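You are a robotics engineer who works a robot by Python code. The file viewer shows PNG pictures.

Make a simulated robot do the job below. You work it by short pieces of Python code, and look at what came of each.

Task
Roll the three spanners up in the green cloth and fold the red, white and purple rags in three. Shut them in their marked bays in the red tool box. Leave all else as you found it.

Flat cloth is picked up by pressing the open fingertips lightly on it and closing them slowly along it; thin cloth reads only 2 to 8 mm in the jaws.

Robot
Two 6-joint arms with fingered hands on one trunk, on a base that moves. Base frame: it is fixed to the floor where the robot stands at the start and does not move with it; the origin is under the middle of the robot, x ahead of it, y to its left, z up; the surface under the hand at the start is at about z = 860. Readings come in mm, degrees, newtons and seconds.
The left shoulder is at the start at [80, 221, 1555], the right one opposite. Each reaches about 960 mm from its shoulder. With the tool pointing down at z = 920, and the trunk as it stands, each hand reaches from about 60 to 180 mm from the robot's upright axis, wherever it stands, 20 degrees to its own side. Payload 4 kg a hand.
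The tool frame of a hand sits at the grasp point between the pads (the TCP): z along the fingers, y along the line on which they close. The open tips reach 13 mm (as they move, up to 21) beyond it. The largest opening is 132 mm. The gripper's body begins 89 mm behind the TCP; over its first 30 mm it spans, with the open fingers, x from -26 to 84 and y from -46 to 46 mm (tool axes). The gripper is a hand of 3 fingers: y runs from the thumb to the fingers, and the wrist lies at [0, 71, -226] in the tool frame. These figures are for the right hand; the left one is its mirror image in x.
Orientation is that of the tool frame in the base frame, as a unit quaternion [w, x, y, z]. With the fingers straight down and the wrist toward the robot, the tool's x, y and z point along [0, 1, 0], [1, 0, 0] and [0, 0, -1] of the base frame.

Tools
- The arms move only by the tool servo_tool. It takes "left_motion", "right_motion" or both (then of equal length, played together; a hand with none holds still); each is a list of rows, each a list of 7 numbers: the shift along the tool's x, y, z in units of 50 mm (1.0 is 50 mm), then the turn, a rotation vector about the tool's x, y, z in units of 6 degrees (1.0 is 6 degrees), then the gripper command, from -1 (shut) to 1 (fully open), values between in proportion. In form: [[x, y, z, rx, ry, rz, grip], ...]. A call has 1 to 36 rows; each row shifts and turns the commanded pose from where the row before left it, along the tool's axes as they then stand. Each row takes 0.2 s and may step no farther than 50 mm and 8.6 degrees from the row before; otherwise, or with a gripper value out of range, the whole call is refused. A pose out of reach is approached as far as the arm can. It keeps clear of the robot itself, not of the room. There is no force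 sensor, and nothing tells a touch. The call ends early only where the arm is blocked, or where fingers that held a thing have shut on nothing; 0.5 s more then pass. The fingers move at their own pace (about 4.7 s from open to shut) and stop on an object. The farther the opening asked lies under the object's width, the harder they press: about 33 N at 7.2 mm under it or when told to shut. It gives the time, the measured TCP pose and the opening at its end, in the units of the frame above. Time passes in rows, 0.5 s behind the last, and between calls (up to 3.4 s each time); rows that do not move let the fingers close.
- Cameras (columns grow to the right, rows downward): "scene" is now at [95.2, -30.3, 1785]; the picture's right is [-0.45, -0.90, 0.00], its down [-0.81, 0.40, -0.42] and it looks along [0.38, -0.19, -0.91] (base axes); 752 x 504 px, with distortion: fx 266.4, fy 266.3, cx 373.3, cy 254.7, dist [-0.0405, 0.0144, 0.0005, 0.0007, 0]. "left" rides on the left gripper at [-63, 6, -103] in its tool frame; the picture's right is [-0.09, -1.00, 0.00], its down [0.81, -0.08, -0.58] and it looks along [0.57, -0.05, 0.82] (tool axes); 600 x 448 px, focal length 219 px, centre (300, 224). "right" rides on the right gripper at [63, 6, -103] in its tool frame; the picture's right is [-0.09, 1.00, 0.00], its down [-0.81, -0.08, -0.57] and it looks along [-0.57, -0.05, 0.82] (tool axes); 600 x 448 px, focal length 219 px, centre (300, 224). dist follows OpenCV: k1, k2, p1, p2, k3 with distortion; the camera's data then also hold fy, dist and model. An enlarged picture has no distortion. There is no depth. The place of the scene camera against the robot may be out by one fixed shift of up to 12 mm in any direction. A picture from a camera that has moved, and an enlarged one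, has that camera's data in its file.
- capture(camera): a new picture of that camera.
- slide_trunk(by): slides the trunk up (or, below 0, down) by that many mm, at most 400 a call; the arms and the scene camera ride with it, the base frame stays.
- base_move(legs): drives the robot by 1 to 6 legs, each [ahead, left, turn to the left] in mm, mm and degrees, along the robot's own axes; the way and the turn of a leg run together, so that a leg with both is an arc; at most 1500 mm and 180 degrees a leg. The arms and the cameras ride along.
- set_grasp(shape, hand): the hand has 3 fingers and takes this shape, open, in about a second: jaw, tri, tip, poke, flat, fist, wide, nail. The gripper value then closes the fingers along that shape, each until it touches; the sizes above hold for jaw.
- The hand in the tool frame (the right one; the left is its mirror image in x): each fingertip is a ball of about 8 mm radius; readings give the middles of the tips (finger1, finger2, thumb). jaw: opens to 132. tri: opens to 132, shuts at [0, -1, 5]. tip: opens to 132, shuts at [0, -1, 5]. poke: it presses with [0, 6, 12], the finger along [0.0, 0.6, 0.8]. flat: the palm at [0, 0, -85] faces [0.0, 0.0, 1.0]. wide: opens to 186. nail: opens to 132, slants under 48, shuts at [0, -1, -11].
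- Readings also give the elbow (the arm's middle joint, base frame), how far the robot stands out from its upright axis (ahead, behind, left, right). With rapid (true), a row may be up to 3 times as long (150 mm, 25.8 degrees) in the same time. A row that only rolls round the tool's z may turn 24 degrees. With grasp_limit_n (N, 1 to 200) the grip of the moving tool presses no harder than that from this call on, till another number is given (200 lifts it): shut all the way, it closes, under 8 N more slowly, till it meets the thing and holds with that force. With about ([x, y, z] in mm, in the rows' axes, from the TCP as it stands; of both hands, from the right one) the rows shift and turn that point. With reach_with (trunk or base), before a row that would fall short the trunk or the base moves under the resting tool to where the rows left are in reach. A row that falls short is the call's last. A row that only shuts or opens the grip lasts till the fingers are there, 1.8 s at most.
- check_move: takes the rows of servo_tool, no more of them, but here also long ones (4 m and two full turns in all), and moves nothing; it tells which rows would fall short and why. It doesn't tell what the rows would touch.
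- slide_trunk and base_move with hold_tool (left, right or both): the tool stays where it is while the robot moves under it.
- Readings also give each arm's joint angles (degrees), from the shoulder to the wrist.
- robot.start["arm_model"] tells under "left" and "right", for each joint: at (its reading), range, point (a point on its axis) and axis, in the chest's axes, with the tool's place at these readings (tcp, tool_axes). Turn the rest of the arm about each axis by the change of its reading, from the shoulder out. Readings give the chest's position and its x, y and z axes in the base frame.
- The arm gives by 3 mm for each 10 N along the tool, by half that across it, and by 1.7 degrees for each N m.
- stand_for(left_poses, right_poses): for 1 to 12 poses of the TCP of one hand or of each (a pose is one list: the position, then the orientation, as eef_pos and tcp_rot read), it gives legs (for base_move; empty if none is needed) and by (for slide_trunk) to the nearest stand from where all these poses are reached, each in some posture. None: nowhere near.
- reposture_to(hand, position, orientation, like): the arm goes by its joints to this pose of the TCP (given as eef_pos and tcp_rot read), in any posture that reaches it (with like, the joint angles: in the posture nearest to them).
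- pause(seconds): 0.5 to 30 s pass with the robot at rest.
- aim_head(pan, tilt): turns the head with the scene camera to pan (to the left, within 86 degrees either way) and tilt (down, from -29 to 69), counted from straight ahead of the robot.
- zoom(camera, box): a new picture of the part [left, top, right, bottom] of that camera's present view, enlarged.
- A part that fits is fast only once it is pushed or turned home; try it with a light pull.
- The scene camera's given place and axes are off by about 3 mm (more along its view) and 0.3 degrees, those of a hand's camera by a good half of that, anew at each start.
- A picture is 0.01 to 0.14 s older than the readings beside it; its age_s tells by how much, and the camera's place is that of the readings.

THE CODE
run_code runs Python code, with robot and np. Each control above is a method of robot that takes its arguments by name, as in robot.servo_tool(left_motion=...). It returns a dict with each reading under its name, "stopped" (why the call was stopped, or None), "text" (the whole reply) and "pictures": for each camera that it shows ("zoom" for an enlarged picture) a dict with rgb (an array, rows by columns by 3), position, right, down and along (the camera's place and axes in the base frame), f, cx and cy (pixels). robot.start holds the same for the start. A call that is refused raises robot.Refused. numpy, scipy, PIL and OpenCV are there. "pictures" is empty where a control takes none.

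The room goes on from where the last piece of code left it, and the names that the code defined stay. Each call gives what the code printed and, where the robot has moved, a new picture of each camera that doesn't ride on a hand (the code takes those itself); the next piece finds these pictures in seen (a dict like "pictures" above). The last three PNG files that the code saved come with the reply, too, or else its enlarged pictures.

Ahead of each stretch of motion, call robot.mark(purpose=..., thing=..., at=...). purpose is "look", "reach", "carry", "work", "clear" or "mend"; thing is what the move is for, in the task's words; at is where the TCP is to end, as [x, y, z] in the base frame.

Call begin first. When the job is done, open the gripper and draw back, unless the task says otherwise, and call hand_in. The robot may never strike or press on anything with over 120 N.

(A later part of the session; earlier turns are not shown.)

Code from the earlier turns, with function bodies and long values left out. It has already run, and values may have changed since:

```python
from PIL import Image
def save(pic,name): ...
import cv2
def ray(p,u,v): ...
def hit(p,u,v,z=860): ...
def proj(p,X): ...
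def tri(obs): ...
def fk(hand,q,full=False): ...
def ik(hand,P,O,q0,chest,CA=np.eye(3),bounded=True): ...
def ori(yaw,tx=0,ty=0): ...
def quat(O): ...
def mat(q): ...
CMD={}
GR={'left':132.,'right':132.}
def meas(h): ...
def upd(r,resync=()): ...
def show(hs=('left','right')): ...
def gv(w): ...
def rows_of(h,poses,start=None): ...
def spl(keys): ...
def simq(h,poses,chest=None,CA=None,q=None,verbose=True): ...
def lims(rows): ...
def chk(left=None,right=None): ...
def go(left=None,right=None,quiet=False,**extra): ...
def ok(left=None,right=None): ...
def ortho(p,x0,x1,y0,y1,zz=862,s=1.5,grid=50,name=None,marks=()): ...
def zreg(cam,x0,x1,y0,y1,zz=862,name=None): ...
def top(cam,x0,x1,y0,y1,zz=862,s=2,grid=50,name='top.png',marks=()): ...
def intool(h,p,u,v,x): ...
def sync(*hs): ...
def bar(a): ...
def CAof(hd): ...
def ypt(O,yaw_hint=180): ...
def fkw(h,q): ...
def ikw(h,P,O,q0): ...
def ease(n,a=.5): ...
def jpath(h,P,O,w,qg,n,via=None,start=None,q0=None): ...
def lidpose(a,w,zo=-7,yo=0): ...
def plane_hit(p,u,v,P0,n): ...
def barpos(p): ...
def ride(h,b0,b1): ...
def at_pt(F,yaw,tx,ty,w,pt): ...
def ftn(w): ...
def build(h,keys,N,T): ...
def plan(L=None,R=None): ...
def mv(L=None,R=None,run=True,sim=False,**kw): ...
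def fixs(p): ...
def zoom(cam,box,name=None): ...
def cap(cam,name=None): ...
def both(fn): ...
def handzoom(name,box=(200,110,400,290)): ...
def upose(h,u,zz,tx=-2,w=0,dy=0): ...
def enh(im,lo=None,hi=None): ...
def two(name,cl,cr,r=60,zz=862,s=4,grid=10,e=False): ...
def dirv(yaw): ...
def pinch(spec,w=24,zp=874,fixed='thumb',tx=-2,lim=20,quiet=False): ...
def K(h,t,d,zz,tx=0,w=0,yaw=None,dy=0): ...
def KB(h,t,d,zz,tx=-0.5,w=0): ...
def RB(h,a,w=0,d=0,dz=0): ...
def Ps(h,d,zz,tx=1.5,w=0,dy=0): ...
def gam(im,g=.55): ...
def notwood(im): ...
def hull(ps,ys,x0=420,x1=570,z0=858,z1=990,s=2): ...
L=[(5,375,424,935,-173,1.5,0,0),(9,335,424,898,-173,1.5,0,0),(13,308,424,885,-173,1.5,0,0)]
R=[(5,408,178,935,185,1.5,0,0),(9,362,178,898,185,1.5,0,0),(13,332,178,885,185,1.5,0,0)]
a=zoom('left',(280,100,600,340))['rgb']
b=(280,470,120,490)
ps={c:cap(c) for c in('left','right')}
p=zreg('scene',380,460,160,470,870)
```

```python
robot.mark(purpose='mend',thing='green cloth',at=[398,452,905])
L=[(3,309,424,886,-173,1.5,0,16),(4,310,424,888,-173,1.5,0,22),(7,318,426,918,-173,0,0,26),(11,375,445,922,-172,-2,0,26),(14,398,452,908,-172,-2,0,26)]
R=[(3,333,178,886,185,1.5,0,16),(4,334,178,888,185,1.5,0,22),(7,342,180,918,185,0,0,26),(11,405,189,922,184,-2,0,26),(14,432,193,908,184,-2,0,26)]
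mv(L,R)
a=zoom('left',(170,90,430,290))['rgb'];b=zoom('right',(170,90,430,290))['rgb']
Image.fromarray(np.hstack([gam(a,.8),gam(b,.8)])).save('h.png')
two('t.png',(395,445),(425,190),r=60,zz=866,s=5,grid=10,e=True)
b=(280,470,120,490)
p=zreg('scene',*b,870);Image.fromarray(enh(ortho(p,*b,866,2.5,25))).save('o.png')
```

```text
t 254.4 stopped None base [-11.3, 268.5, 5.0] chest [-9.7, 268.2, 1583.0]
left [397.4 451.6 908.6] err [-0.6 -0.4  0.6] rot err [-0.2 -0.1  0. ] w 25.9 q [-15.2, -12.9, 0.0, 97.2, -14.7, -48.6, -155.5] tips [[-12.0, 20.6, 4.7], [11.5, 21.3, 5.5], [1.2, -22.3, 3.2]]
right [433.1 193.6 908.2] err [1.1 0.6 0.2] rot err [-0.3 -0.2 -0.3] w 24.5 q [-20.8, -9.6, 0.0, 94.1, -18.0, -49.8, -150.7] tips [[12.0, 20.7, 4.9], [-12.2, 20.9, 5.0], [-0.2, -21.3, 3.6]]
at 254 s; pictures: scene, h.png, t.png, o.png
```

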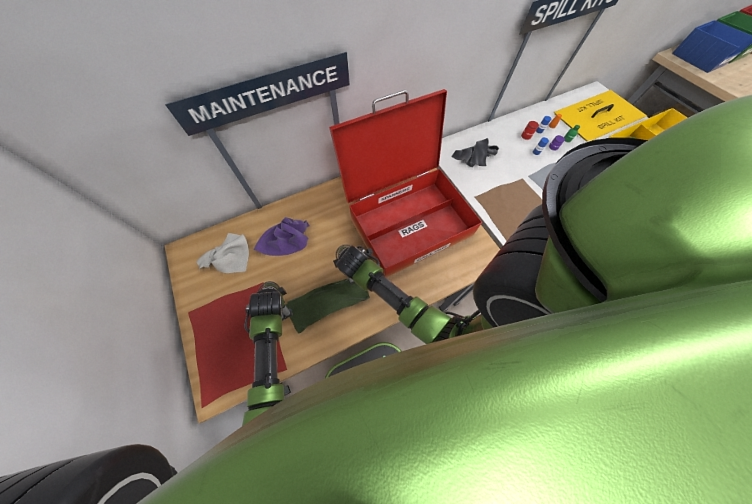

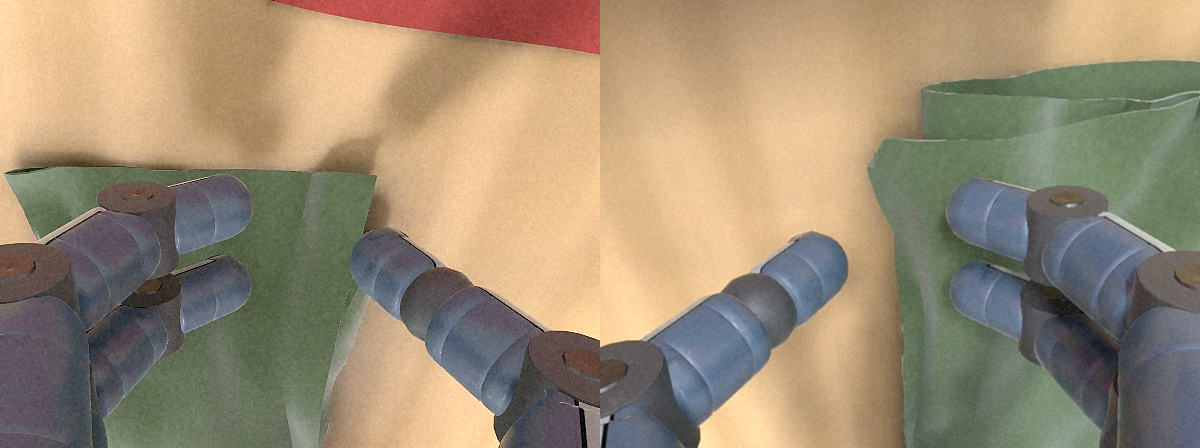

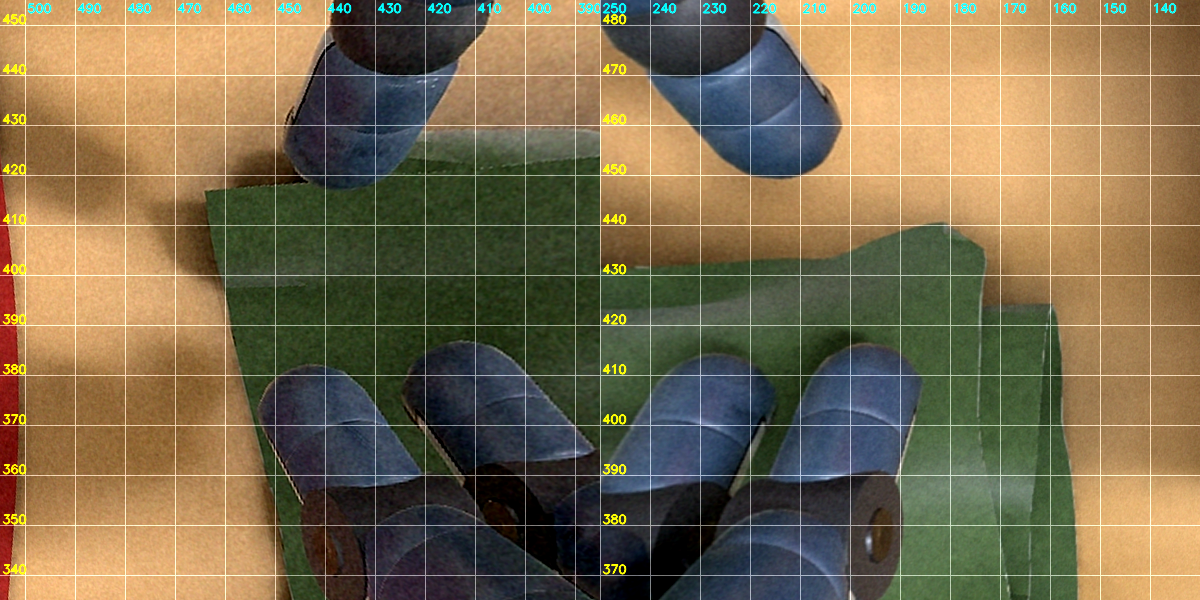

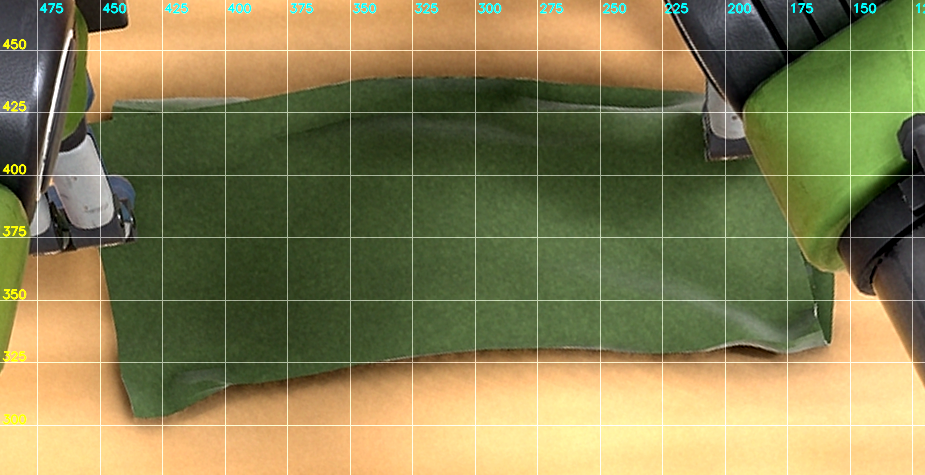

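```python
robot.mark(purpose='mend',thing='green cloth',at=[470,193,876])
L=[(5,394,456,896,-171,-2,0,22),(14,392.5,457,886,-171,-2,0,22)]
R=[(3,432,190,888,185,3,0,26),(5,432,190,880,185,3,0,26),(6,434,190,879.5,185,3,0,26),(9,449,191.5,878.5,185,3,0,26),(11,460,192.5,876.5,185,3,0,26),(14,472,193.5,876,185,3,0,26)]
mv(L,R)
a=zoom('left',(170,90,430,290))['rgb'];b=zoom('right',(170,90,430,290))['rgb']
Image.fromarray(np.hstack([gam(a,.8),gam(b,.8)])).save('h.png')
two('t.png',(395,445),(450,190),r=60,zz=864,s=5,grid=10,e=True)
```

```text
t 257.7 stopped None base [-11.3, 268.5, 5.0] chest [-9.6, 268.3, 1583.0]
left [392.5 456.2 886.7] err [ 0.  -0.8  0.7] rot err [-0.2  0.1 -0.1] w 21.8 q [-14.7, -12.9, 0.0, 93.4, -15.9, -45.1, -153.7] tips [[-12.3, 19.6, 6.5], [11.8, 18.9, 5.6], [-0.8, -19.8, 4.0]]
right [472.9 193.9 876.2] err [0.9 0.4 0.2] rot err [-0.1  0.1 -0.4] w 24.6 q [-18.7, -5.3, 0.0, 83.3, -21.0, -38.6, -149.2] tips [[12.0, 20.7, 4.9], [-12.2, 20.9, 5.0], [-0.2, -21.3, 3.6]]
at 258 s; pictures: scene, h.png, t.png
```

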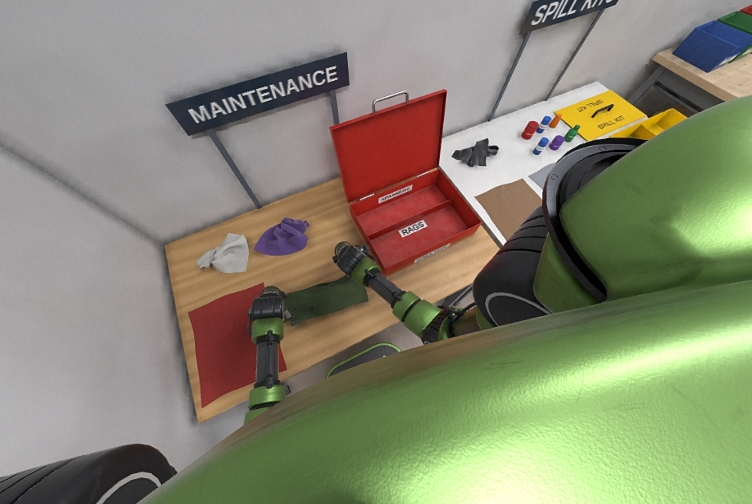

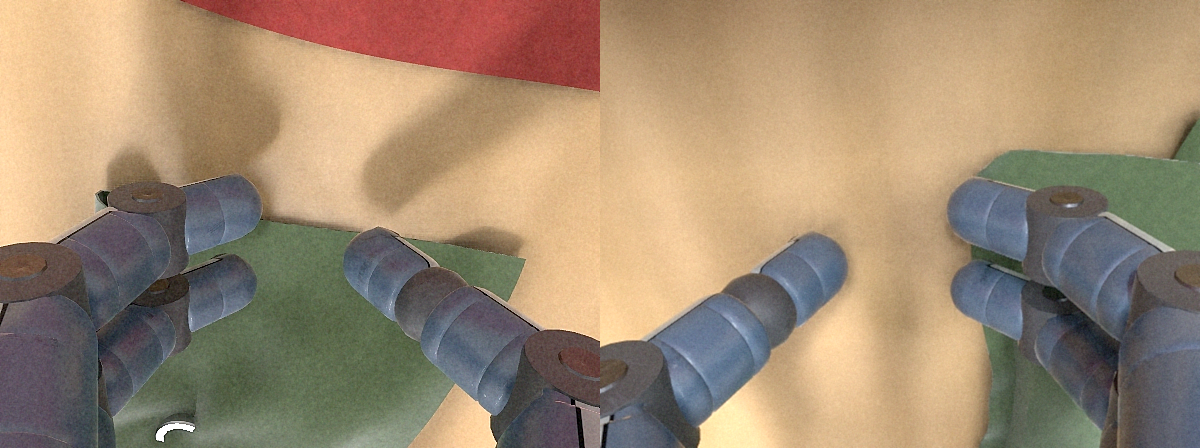

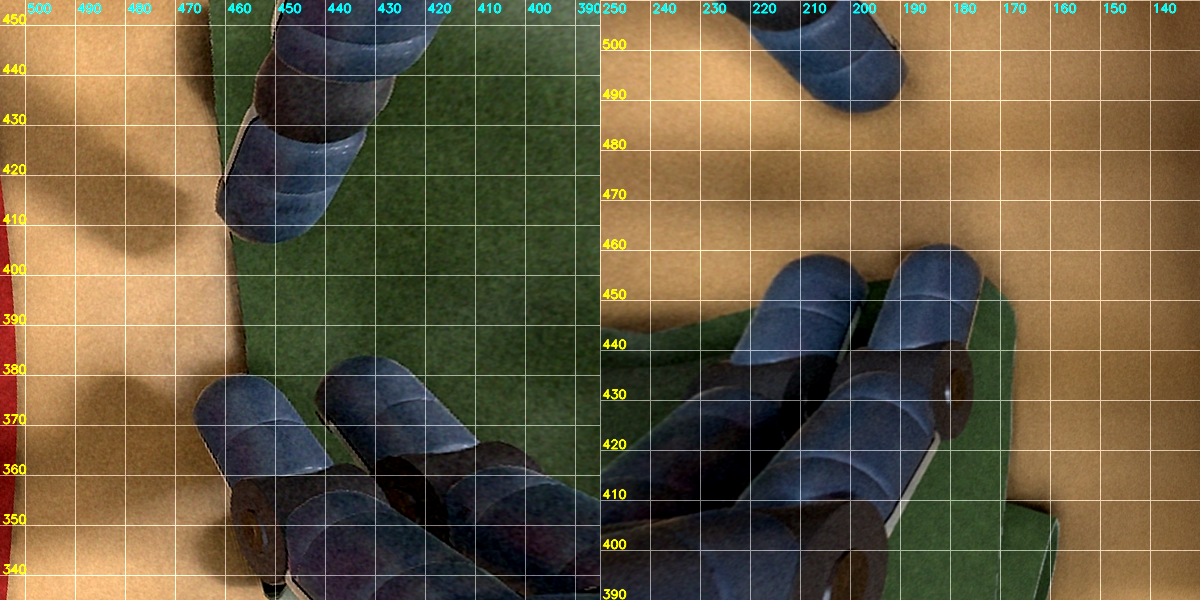

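```python
b=(270,500,120,500)
p=zreg('scene',*b,870);Image.fromarray(enh(ortho(p,*b,866,2.5,25))).save('o.png')
a=cap('left')['rgb'];c=cap('right')['rgb']
Image.fromarray(np.hstack([gam(a,.8),gam(c,.8)])).save('h.png')
a=zoom('left',(190,240,310,340))['rgb'];c=zoom('right',(380,100,560,240))['rgb']
Image.fromarray(np.hstack([gam(a,.8),gam(c,.8)])).save('h2.png')
```

```text
at 258 s; pictures: o.png, h.png, h2.png
```

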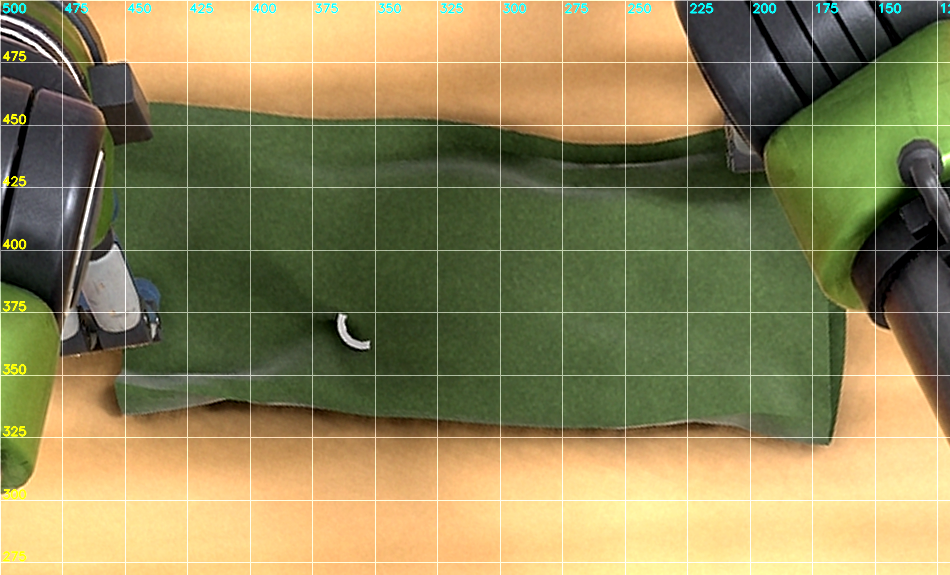

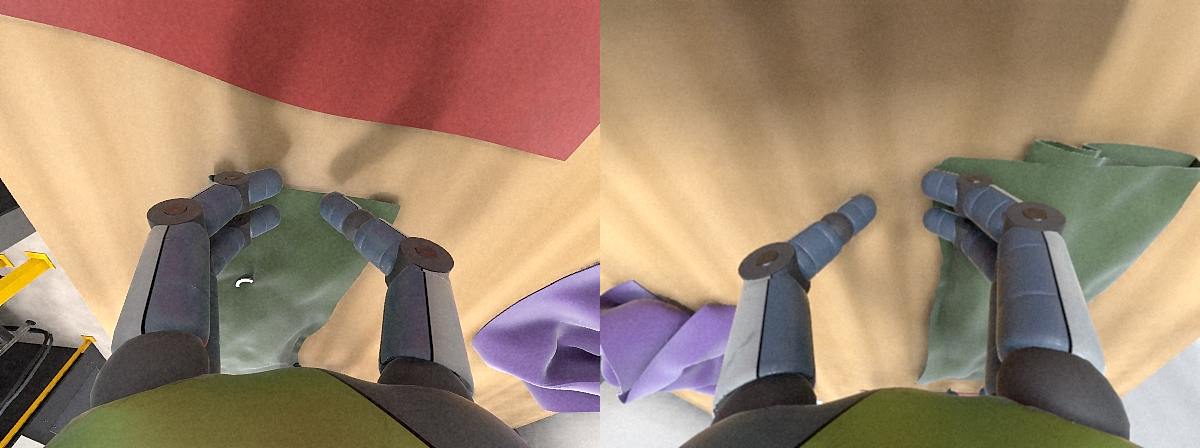

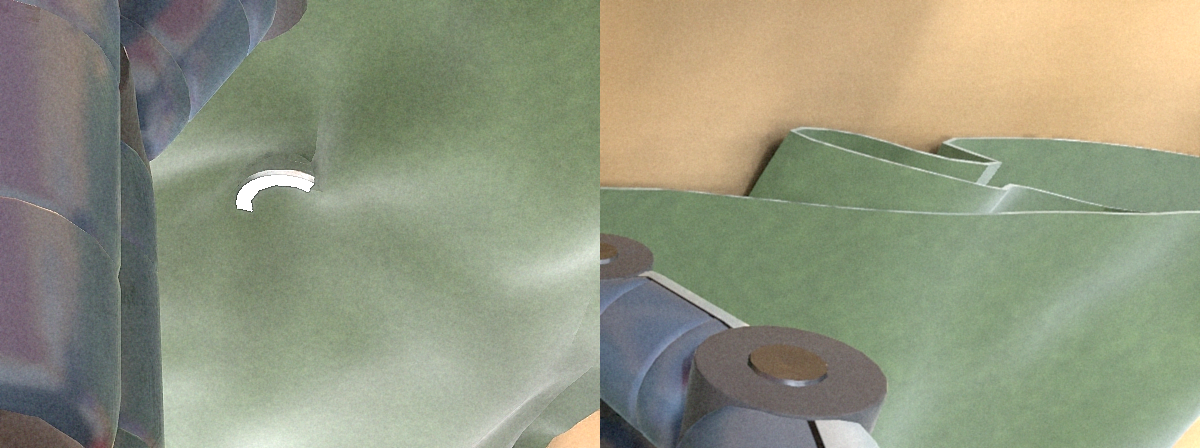

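```python
i0=ortho(p,*b,866,2.5,25)
upd(robot.pause(seconds=1))
p1=zreg('scene',*b,870);i1=ortho(p1,*b,866,2.5,25)
Image.fromarray(np.vstack([enh(i1),np.clip(128+3*(i1.astype(int)-i0),0,255).astype(np.uint8)])).save('o.png')
a=zoom('left',(215,255,275,305));c=zreg('scene',345,390,335,385,872)
Image.fromarray(np.hstack([gam(a['rgb'],.8),cv2.resize(gam(c['rgb'],.8),(600,448))])).save('h2.png')
def brightc(z):
    m=z['rgb'].min(2)>150;v,u=np.nonzero(m);return u.mean(),v.mean()
ua=brightc(a);uc=brightc(c);print(ua,uc)
```

```text
(np.float64(281.51315136476427), np.float64(241.17990074441687)) (np.float64(216.25), np.float64(307.75))
at 259 s; pictures: scene, o.png, h2.png
```

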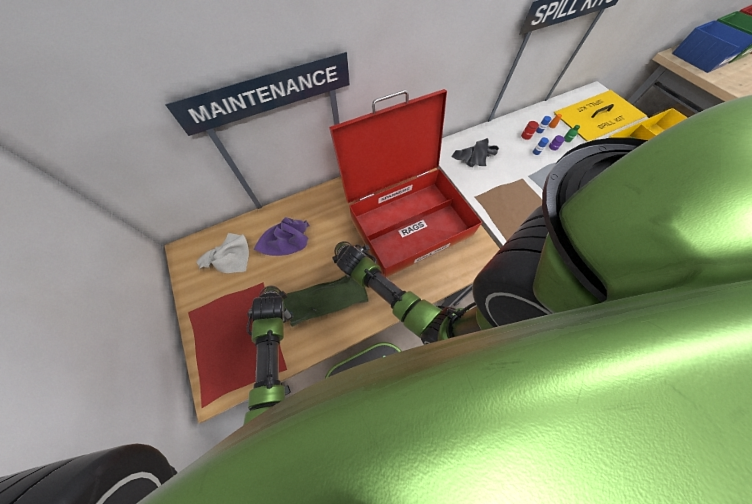

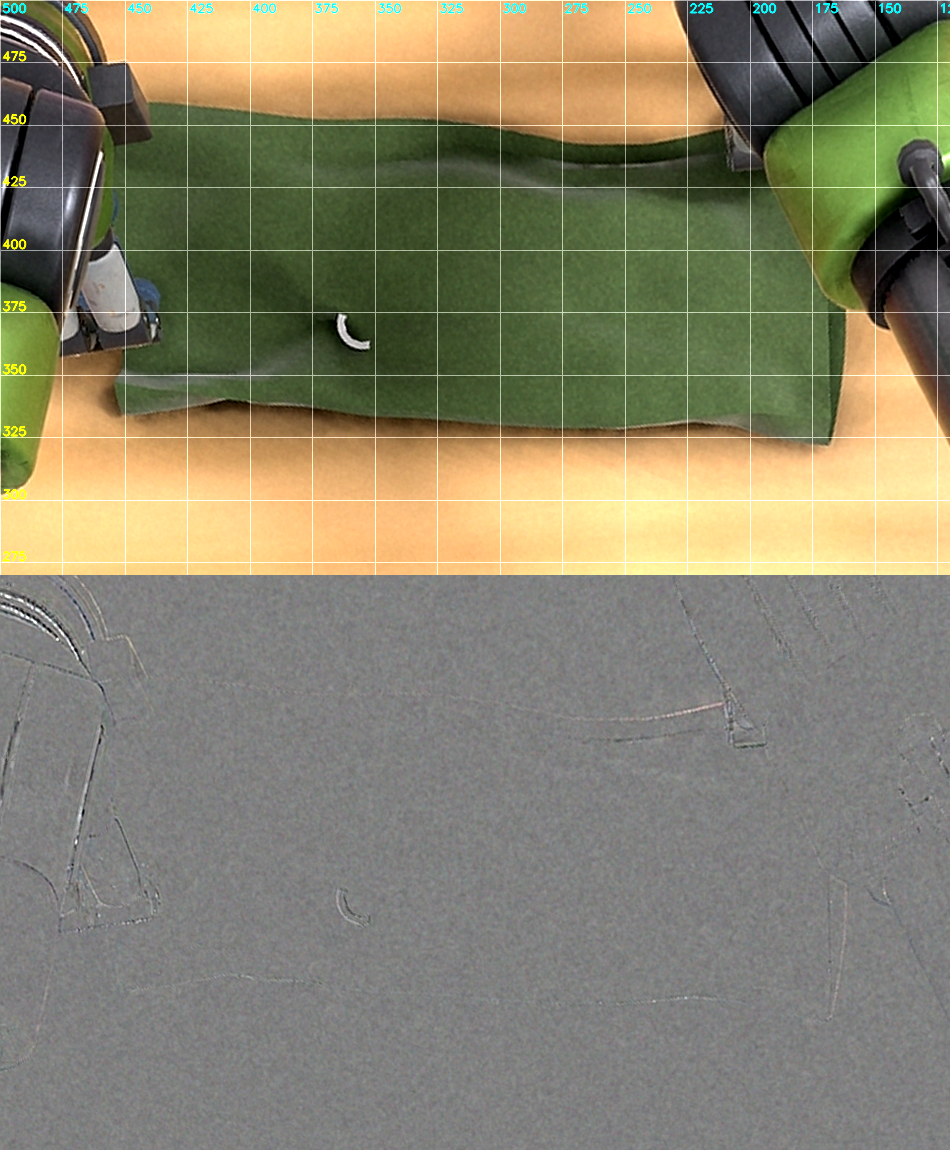

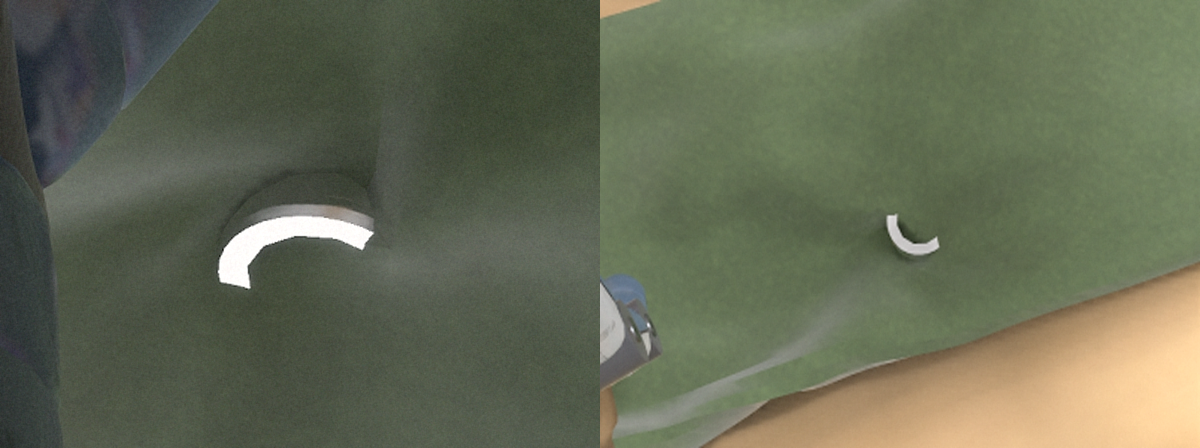

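```python
robot.mark(purpose='mend',thing='green cloth',at=[441,457,892])
L=[(2,395,456,894,-171,-2,0,22),(6,432,457,896,-173,-2,0,22),(8,440,457,892,-174,-2,0,22)]
R=[(2,472,193,888,185,1,0,24),(6,442,182,894,183,-2,0,22),(8,434,180,890,182,-2,0,22)]
mv(L,R)
a=zoom('left',(170,90,430,290))['rgb'];b=zoom('right',(170,90,430,290))['rgb']
Image.fromarray(np.hstack([gam(a,.8),gam(b,.8)])).save('h.png')
two('t.png',(440,445),(430,190),r=60,zz=864,s=5,grid=10,e=True)
b=(270,500,120,500)
p=zreg('scene',*b,870);Image.fromarray(enh(ortho(p,*b,866,2.5,25))).save('o.png')
```

```text
t 261.1 stopped None base [-11.3, 268.5, 5.0] chest [-9.4, 268.2, 1583.0]
left [439.8 456.4 892.8] err [-0.2 -0.6  0.8] rot err [-0.2  0.1 -0.2] w 21.8 q [-12.7, -6.3, 0.0, 88.4, -11.5, -45.5, -160.9] tips [[-12.3, 19.6, 6.5], [11.8, 18.9, 5.6], [-0.8, -19.8, 4.0]]
right [434.5 180.2 890.1] err [0.5 0.2 0.1] rot err [-0.4 -0.2 -0. ] w 21.9 q [-18.9, -9.5, 0.0, 90.9, -18.9, -46.9, -149.5] tips [[11.7, 19.2, 5.9], [-13.3, 18.3, 5.0], [-0.1, -20.2, 3.9]]
at 261 s; pictures: scene, h.png, t.png, o.png
```

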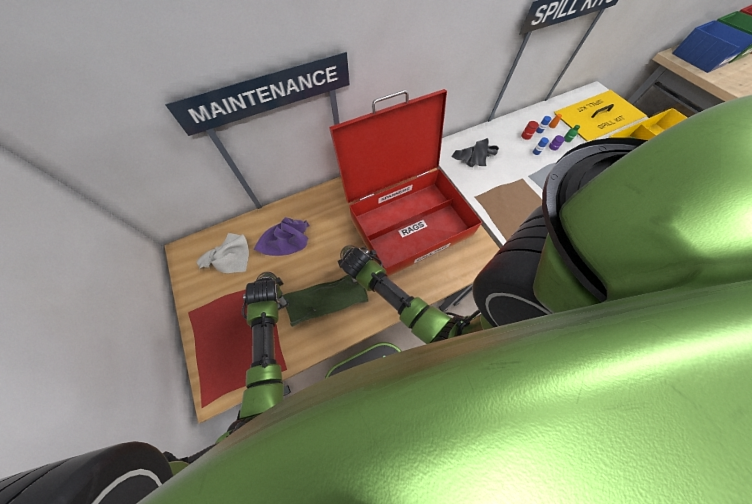

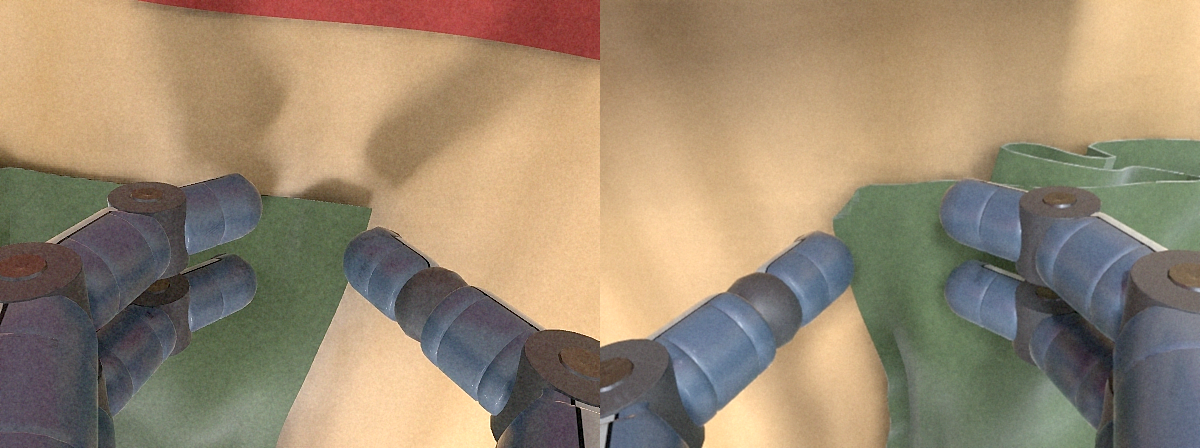

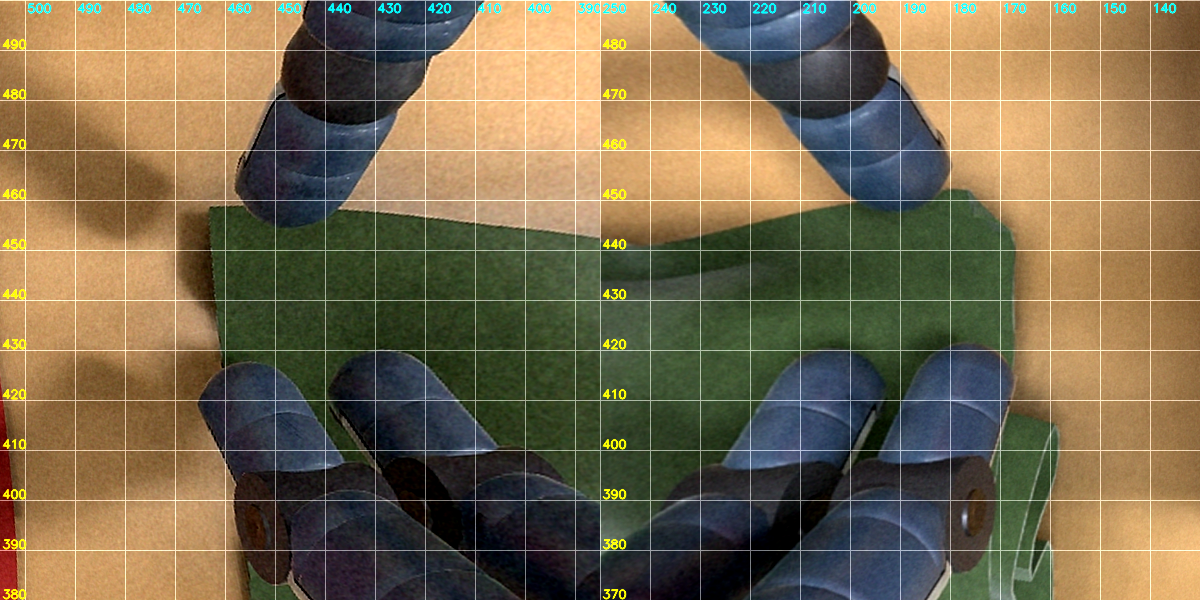

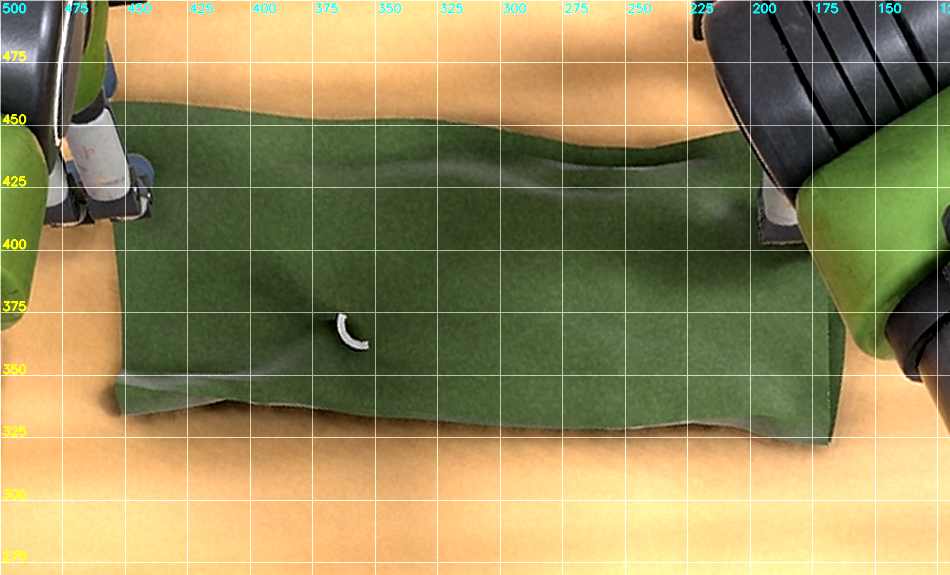

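```python
robot.mark(purpose='reach',thing='green cloth',at=[425,451,874.5])
mv([(2,435,452,886,-176,-4,0,22)],[(2,428,180,885,182,-4,0,22)],quiet=True)
r=pinch({'left':(434.5,451.5,-176),'right':(427,180,182)},w=22,zp=874.5,fixed='fingers',tx=-4,lim=15)
if not r['stopped']:
    robot.mark(purpose='work',thing='green cloth',at=[415,449,905])
    pl,pr=CMD['left'][0],CMD['right'][0]
    mv([(5,pl[0]-8,pl[1]-2,905,-176,-4,0,0)],[(5,pr[0]-6,pr[1]+1,905,182,-4,0,0)])
a=zoom('left',(170,90,430,290))['rgb'];b=zoom('right',(170,90,430,290))['rgb']
Image.fromarray(np.hstack([gam(a,.8),gam(b,.8)])).save('h.png')
b=(270,500,120,500)
p=zreg('scene',*b,870);Image.fromarray(enh(ortho(p,*b,866,2.5,25))).save('o.png')
```

```text
t 264.6 stopped None base [-11.3, 268.5, 5.0] chest [-9.5, 268.2, 1583.0]
left [424.6 450.3 875.4] err [ 0.2 -0.5  0.9] rot err [-0.1 -0.2 -0. ] w 5.0 q [-13.6, -6.8, 0.0, 86.2, -10.6, -44.2, -162.1] tips [[-11.9, 3.2, 2.3], [11.8, 5.4, 3.7], [-0.3, -5.5, -0.1]]
right [417.5 179.8 874.8] err [0.6 0.2 0.3] rot err [-0.3 -0.1 -0.1] w 0.0 q [-19.4, -10.1, 0.0, 89.2, -18.3, -46.6, -148.9] tips [[12.1, 3.0, 4.9], [-12.6, 3.0, 3.9], [0.2, -3.0, 3.1]]
STOPPED t: 266.2
left_eef_pos: [416.0, 448.3, 906.2]
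left_tcp_rot: [0.025, 0.731, -0.682, -0.022]
left_grip_width: 0.0
left_shape: jaw
left_fingertips: [[-12.0, 2.2, 4.7], [12.3, 1.4, 4.1], [0.1, -6.3, 4.0]]
left_joint angles: [-14.2, -9.2, 0.0, 93.7, -10.1, -49.4, -162.6]
left_elbow: [27.0, 499.0, 1207.0]
right_eef_pos: [411.5, 181.1, 904.9]
right_tcp_rot: [0.026, 0.719, -0.694, -0.022]
right_grip_width: 0.0
right_shape: jaw
right_fingertips: [[12.2, 3.6, 4.8], [-12.6, 3.8, 4.1], [0.1, -3.7, 3.5]]
right_joint angles: [-20.1, -12.0, 0.0, 96.0, -17.4, -51.6, -150.1]
right_elbow: [51.0, 38.0, 1208.0]
left joints allow a turn about the tool's z of: [0.0, -120.0]
right joints allow a turn about the tool's z of: [110.0, -10.0]
trunk travel left (down, up): [-836.0, 4.0]
robot x, y, heading: [-11.3, 268.5, 5.0]
stands out: [500.0, 290.0, 310.0, 310.0]
chest position: [-9.9, 268.1, 1583.0]
chest axes: [[0.9962, 0.0869, -0.001], [-0.0869, 0.9962, 0.0], [0.001, 0.0001, 1.0]]
head pan, tilt: [-26.5, 64.9]
stopped in row 5 (left hand): the held thing left the tool; the commanded pose is now the measured one
t 266.2 stopped stopped in row 5 (left hand): the held thing left the tool; the commanded pose is now the measured one base [-11.3, 268.5, 5.0] chest [-9.9, 268.1, 1583.0]
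left [416.  448.3 906.2] err [-0.4 -0.5  1.2] rot err [-0.1 -0.2 -0. ] w 0.0 q [-14.2, -9.2, 0.0, 93.7, -10.1, -49.4, -162.6] tips [[-12.0, 2.2, 4.7], [12.3, 1.4, 4.1], [0.1, -6.3, 4.0]]
right [411.5 181.1 904.9] err [ 0.6  0.5 -0.1] rot err [-0.3 -0.1  0. ] w 0.0 q [-20.1, -12.0, 0.0, 96.0, -17.4, -51.6, -150.1] tips [[12.2, 3.6, 4.8], [-12.6, 3.8, 4.1], [0.1, -3.7, 3.5]]
at 267 s; pictures: scene, h.png, o.png
```

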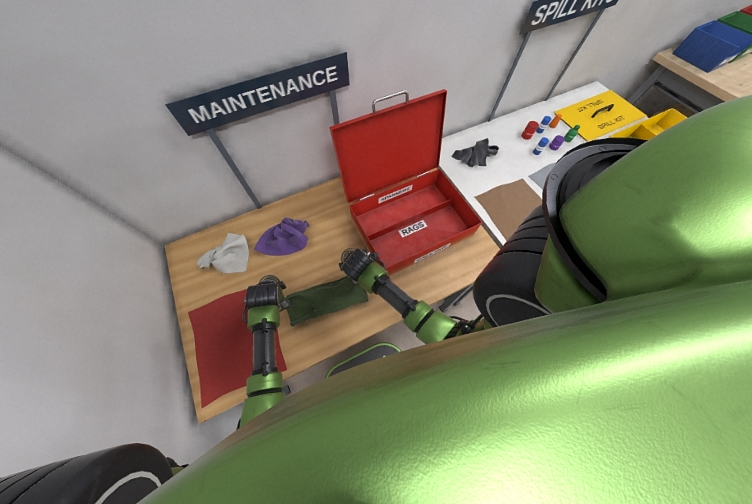

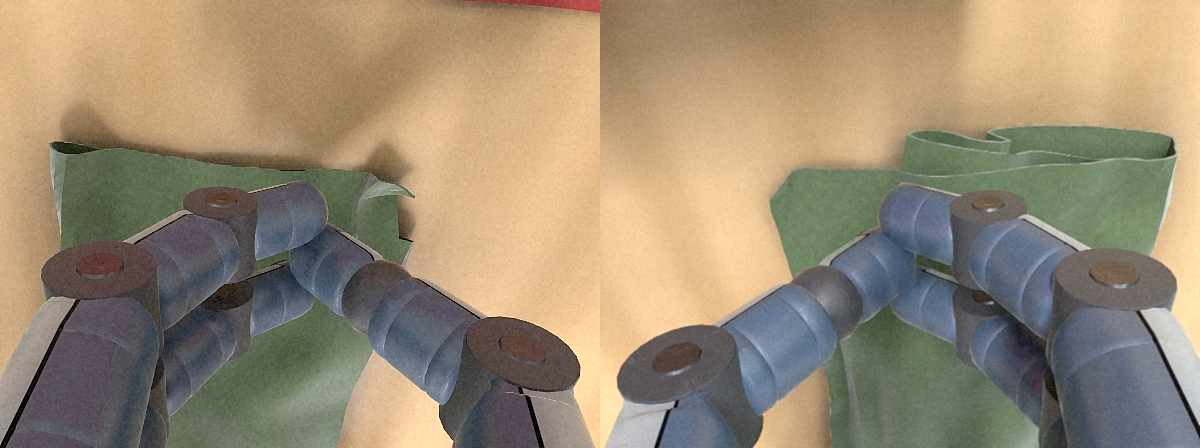

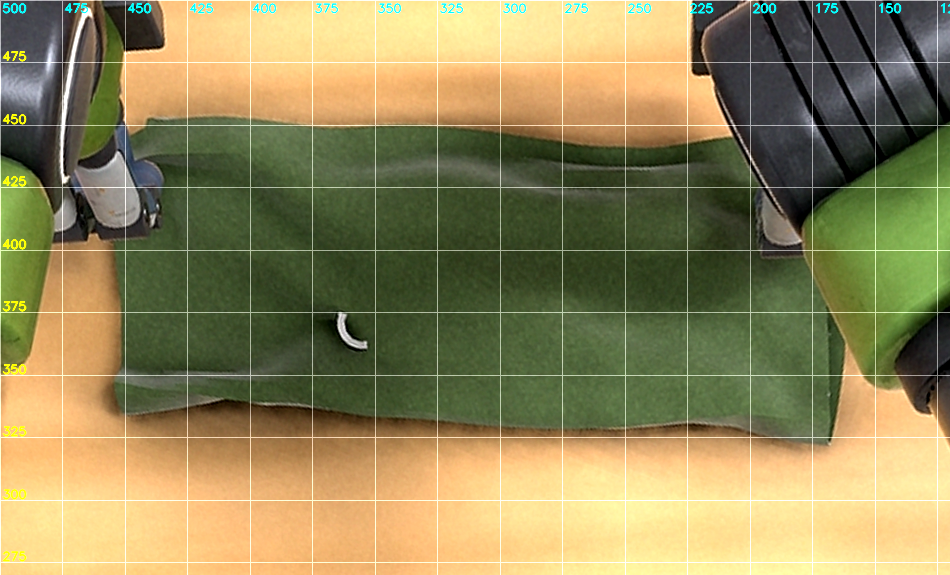

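```python
sync('left','right');GR['left']=GR['right']=0
robot.mark(purpose='mend',thing='green cloth',at=[424,450,898])
mv([(6,424,450,898,-176,0,0,30)],[(6,431,181,892,182,0,0,26)])
a=zoom('left',(240,130,380,250))['rgb'];b=zoom('right',(220,130,360,250))['rgb']
Image.fromarray(np.hstack([gam(a,.8),gam(b,.8)])).save('h.png')
two('t.png',(430,445),(430,190),r=45,zz=866,s=6.5,grid=10,e=True)
p=zreg('scene',410,470,400,470,870);Image.fromarray(enh(p['rgb'])).save('z.png')
```

```text
t 268.5 stopped None base [-11.3, 268.5, 5.0] chest [-9.5, 268.2, 1583.0]
left [424.1 449.6 898.1] err [ 0.1 -0.4  0.1] rot err [-0.   0.2 -0. ] w 30.1 q [-14.4, -9.8, 0.0, 92.2, -12.4, -43.9, -160.7] tips [[-11.8, 22.5, 5.1], [12.1, 23.2, 4.8], [-0.4, -23.6, 3.6]]
right [430.8 180.9 892. ] err [-0.2 -0.1  0. ] rot err [-0.1  0.2 -0.1] w 25.9 q [-19.4, -10.8, 0.0, 92.1, -20.1, -45.6, -148.0] tips [[11.7, 20.9, 4.9], [-11.9, 20.6, 5.3], [0.4, -22.9, 3.9]]
at 268 s; pictures: scene, h.png, t.png, z.png
```

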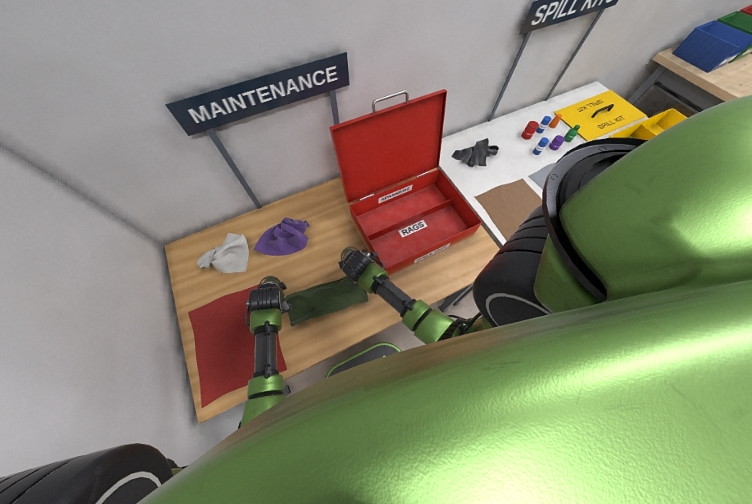

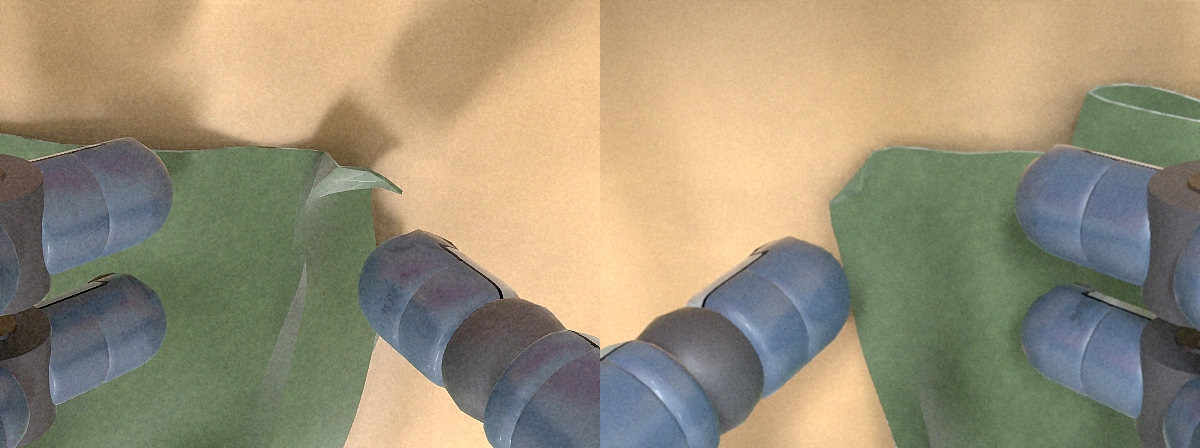

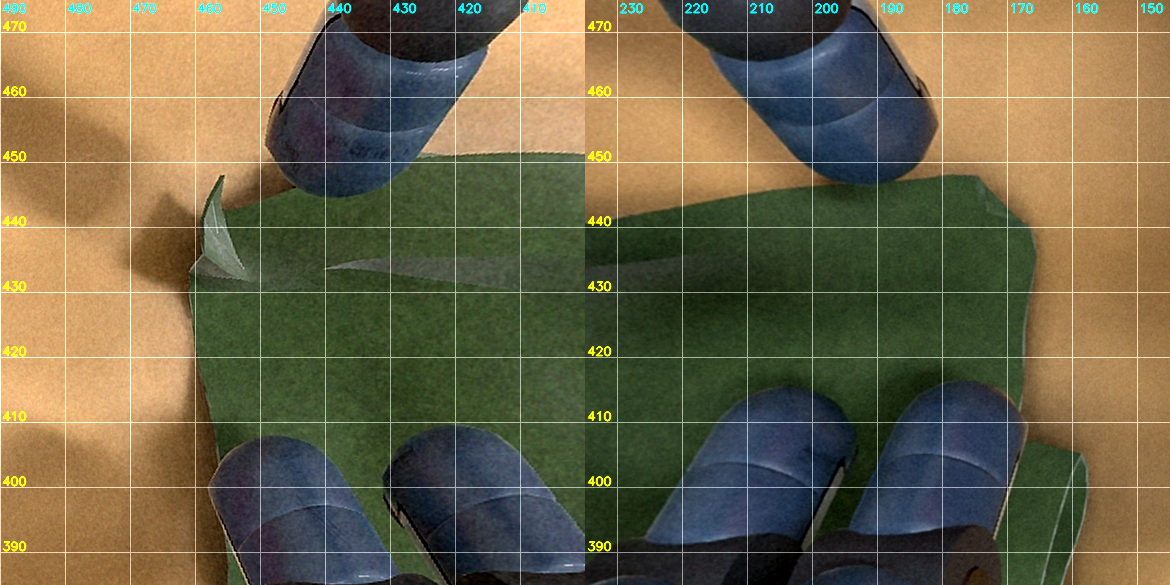

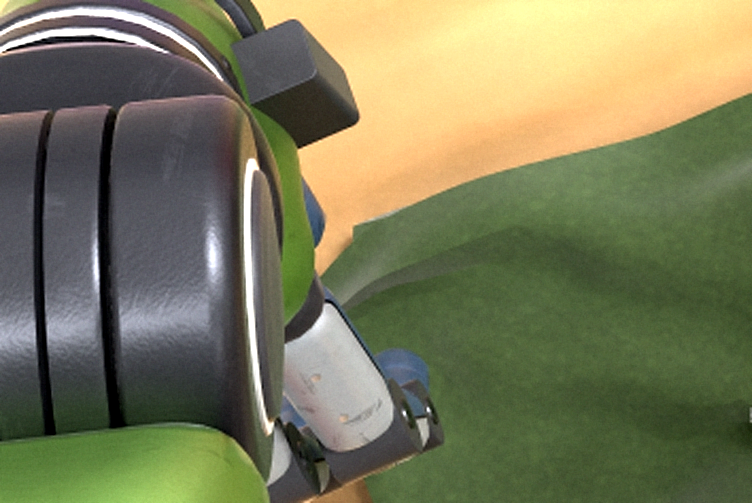

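```python
robot.mark(purpose='mend',thing='green cloth',at=[428,449,873])
mv([(3,427.5,449.5,886,-176,-2,0,27)],[(3,425,181,885,182,-2,0,26)],quiet=True)
r=pinch({'left':(427.5,449.5,-176),'right':(425,181,182)},w=27,zp={'left':872.7,'right':872.3},fixed='none',tx=-2,lim=20)
a=zoom('left',(220,120,380,250))['rgb'];b=zoom('right',(220,120,380,250))['rgb']
Image.fromarray(np.hstack([gam(a,.8),gam(b,.8)])).save('h.png')
```

```text
t 272.9 stopped None base [-11.3, 268.5, 5.0] chest [-9.7, 268.1, 1583.1]
left [427.7 449.4 873.1] err [ 0.2 -0.1  0.4] rot err [ 0.1  0.  -0. ] w 7.2 q [-14.1, -7.2, 0.0, 85.8, -12.2, -41.9, -160.6] tips [[-12.1, 6.1, 3.6], [12.9, 6.8, 3.3], [-0.2, -4.2, -0.3]]
right [425.2 181.1 872.9] err [0.2 0.1 0.6] rot err [ 0.   0.1 -0.1] w 4.3 q [-19.4, -9.8, 0.0, 88.3, -19.6, -44.4, -147.7] tips [[11.8, 6.0, 3.5], [-12.7, 6.4, 3.0], [0.5, -5.0, 1.4]]
at 273 s; pictures: scene, h.png
```

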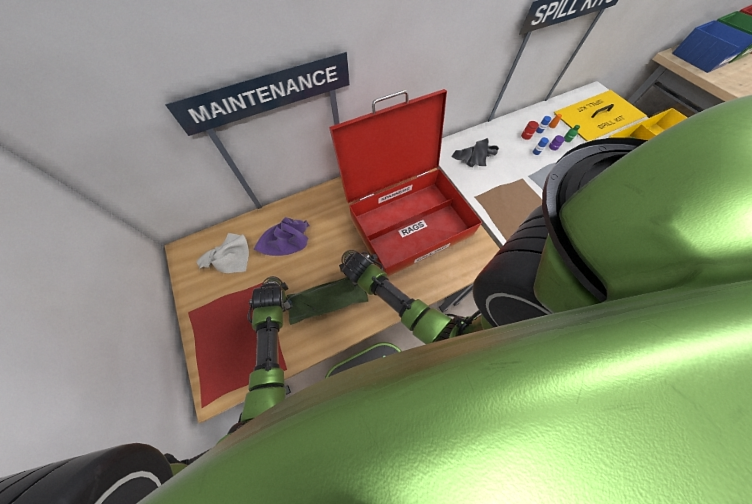

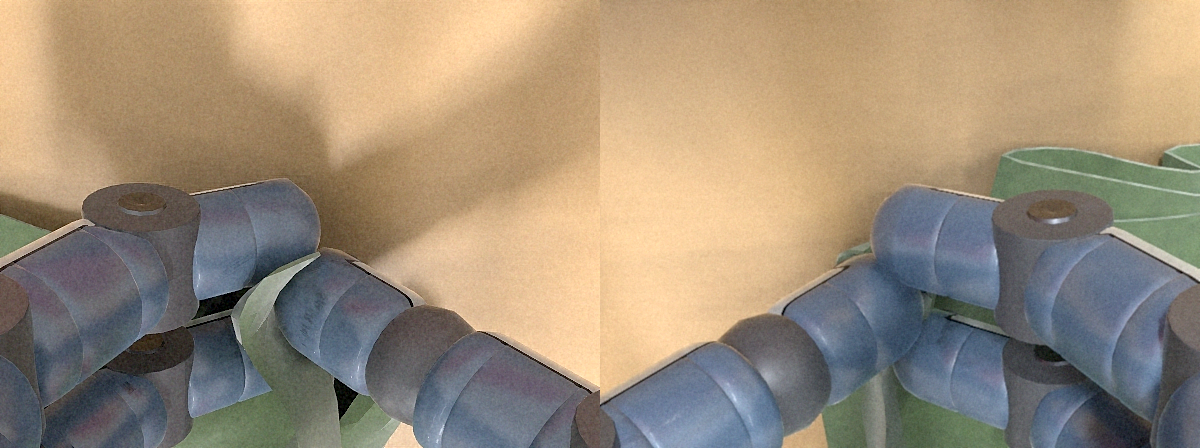

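```python
robot.mark(purpose='work',thing='green cloth',at=[410,448,915])
mv([(3,426,449,884,-176,-2,0,0),(8,410,447.5,915,-176,-2,0,0)],[(3,424,181,884,182,-2,0,0),(8,408,181,915,182,-2,0,0)])
a=zoom('left',(170,90,430,290))['rgb'];b=zoom('right',(170,90,430,290))['rgb']
Image.fromarray(np.hstack([gam(a,.8),gam(b,.8)])).save('h.png')
a=zoom('left',(180,220,460,420))['rgb'];b=zoom('right',(140,220,420,420))['rgb']
Image.fromarray(np.hstack([gam(a,.8),gam(b,.8)])).save('h2.png')
b=(270,500,120,500)
p=zreg('scene',*b,870);Image.fromarray(enh(ortho(p,*b,866,2.5,25))).save('o.png')
```

```text
t 275.2 stopped None base [-11.3, 268.5, 5.0] chest [-9.9, 268.1, 1583.0]
left [410.  447.7 915. ] err [0.  0.2 0. ] rot err [ 0.1 -0.1 -0. ] w 6.7 q [-14.9, -11.3, 0.0, 96.8, -11.5, -48.8, -161.4] tips [[-12.1, 6.1, 3.6], [11.8, 6.2, 3.4], [-0.2, -4.2, -0.3]]
right [408.4 180.9 914.9] err [ 0.4 -0.1 -0.1] rot err [ 0.   0.1 -0.1] w 3.9 q [-20.7, -13.7, 0.0, 98.9, -18.6, -51.2, -149.0] tips [[11.8, 6.0, 3.5], [-12.7, 6.4, 3.0], [0.5, -5.0, 1.4]]
at 276 s; pictures: scene, h.png, h2.png, o.png
```

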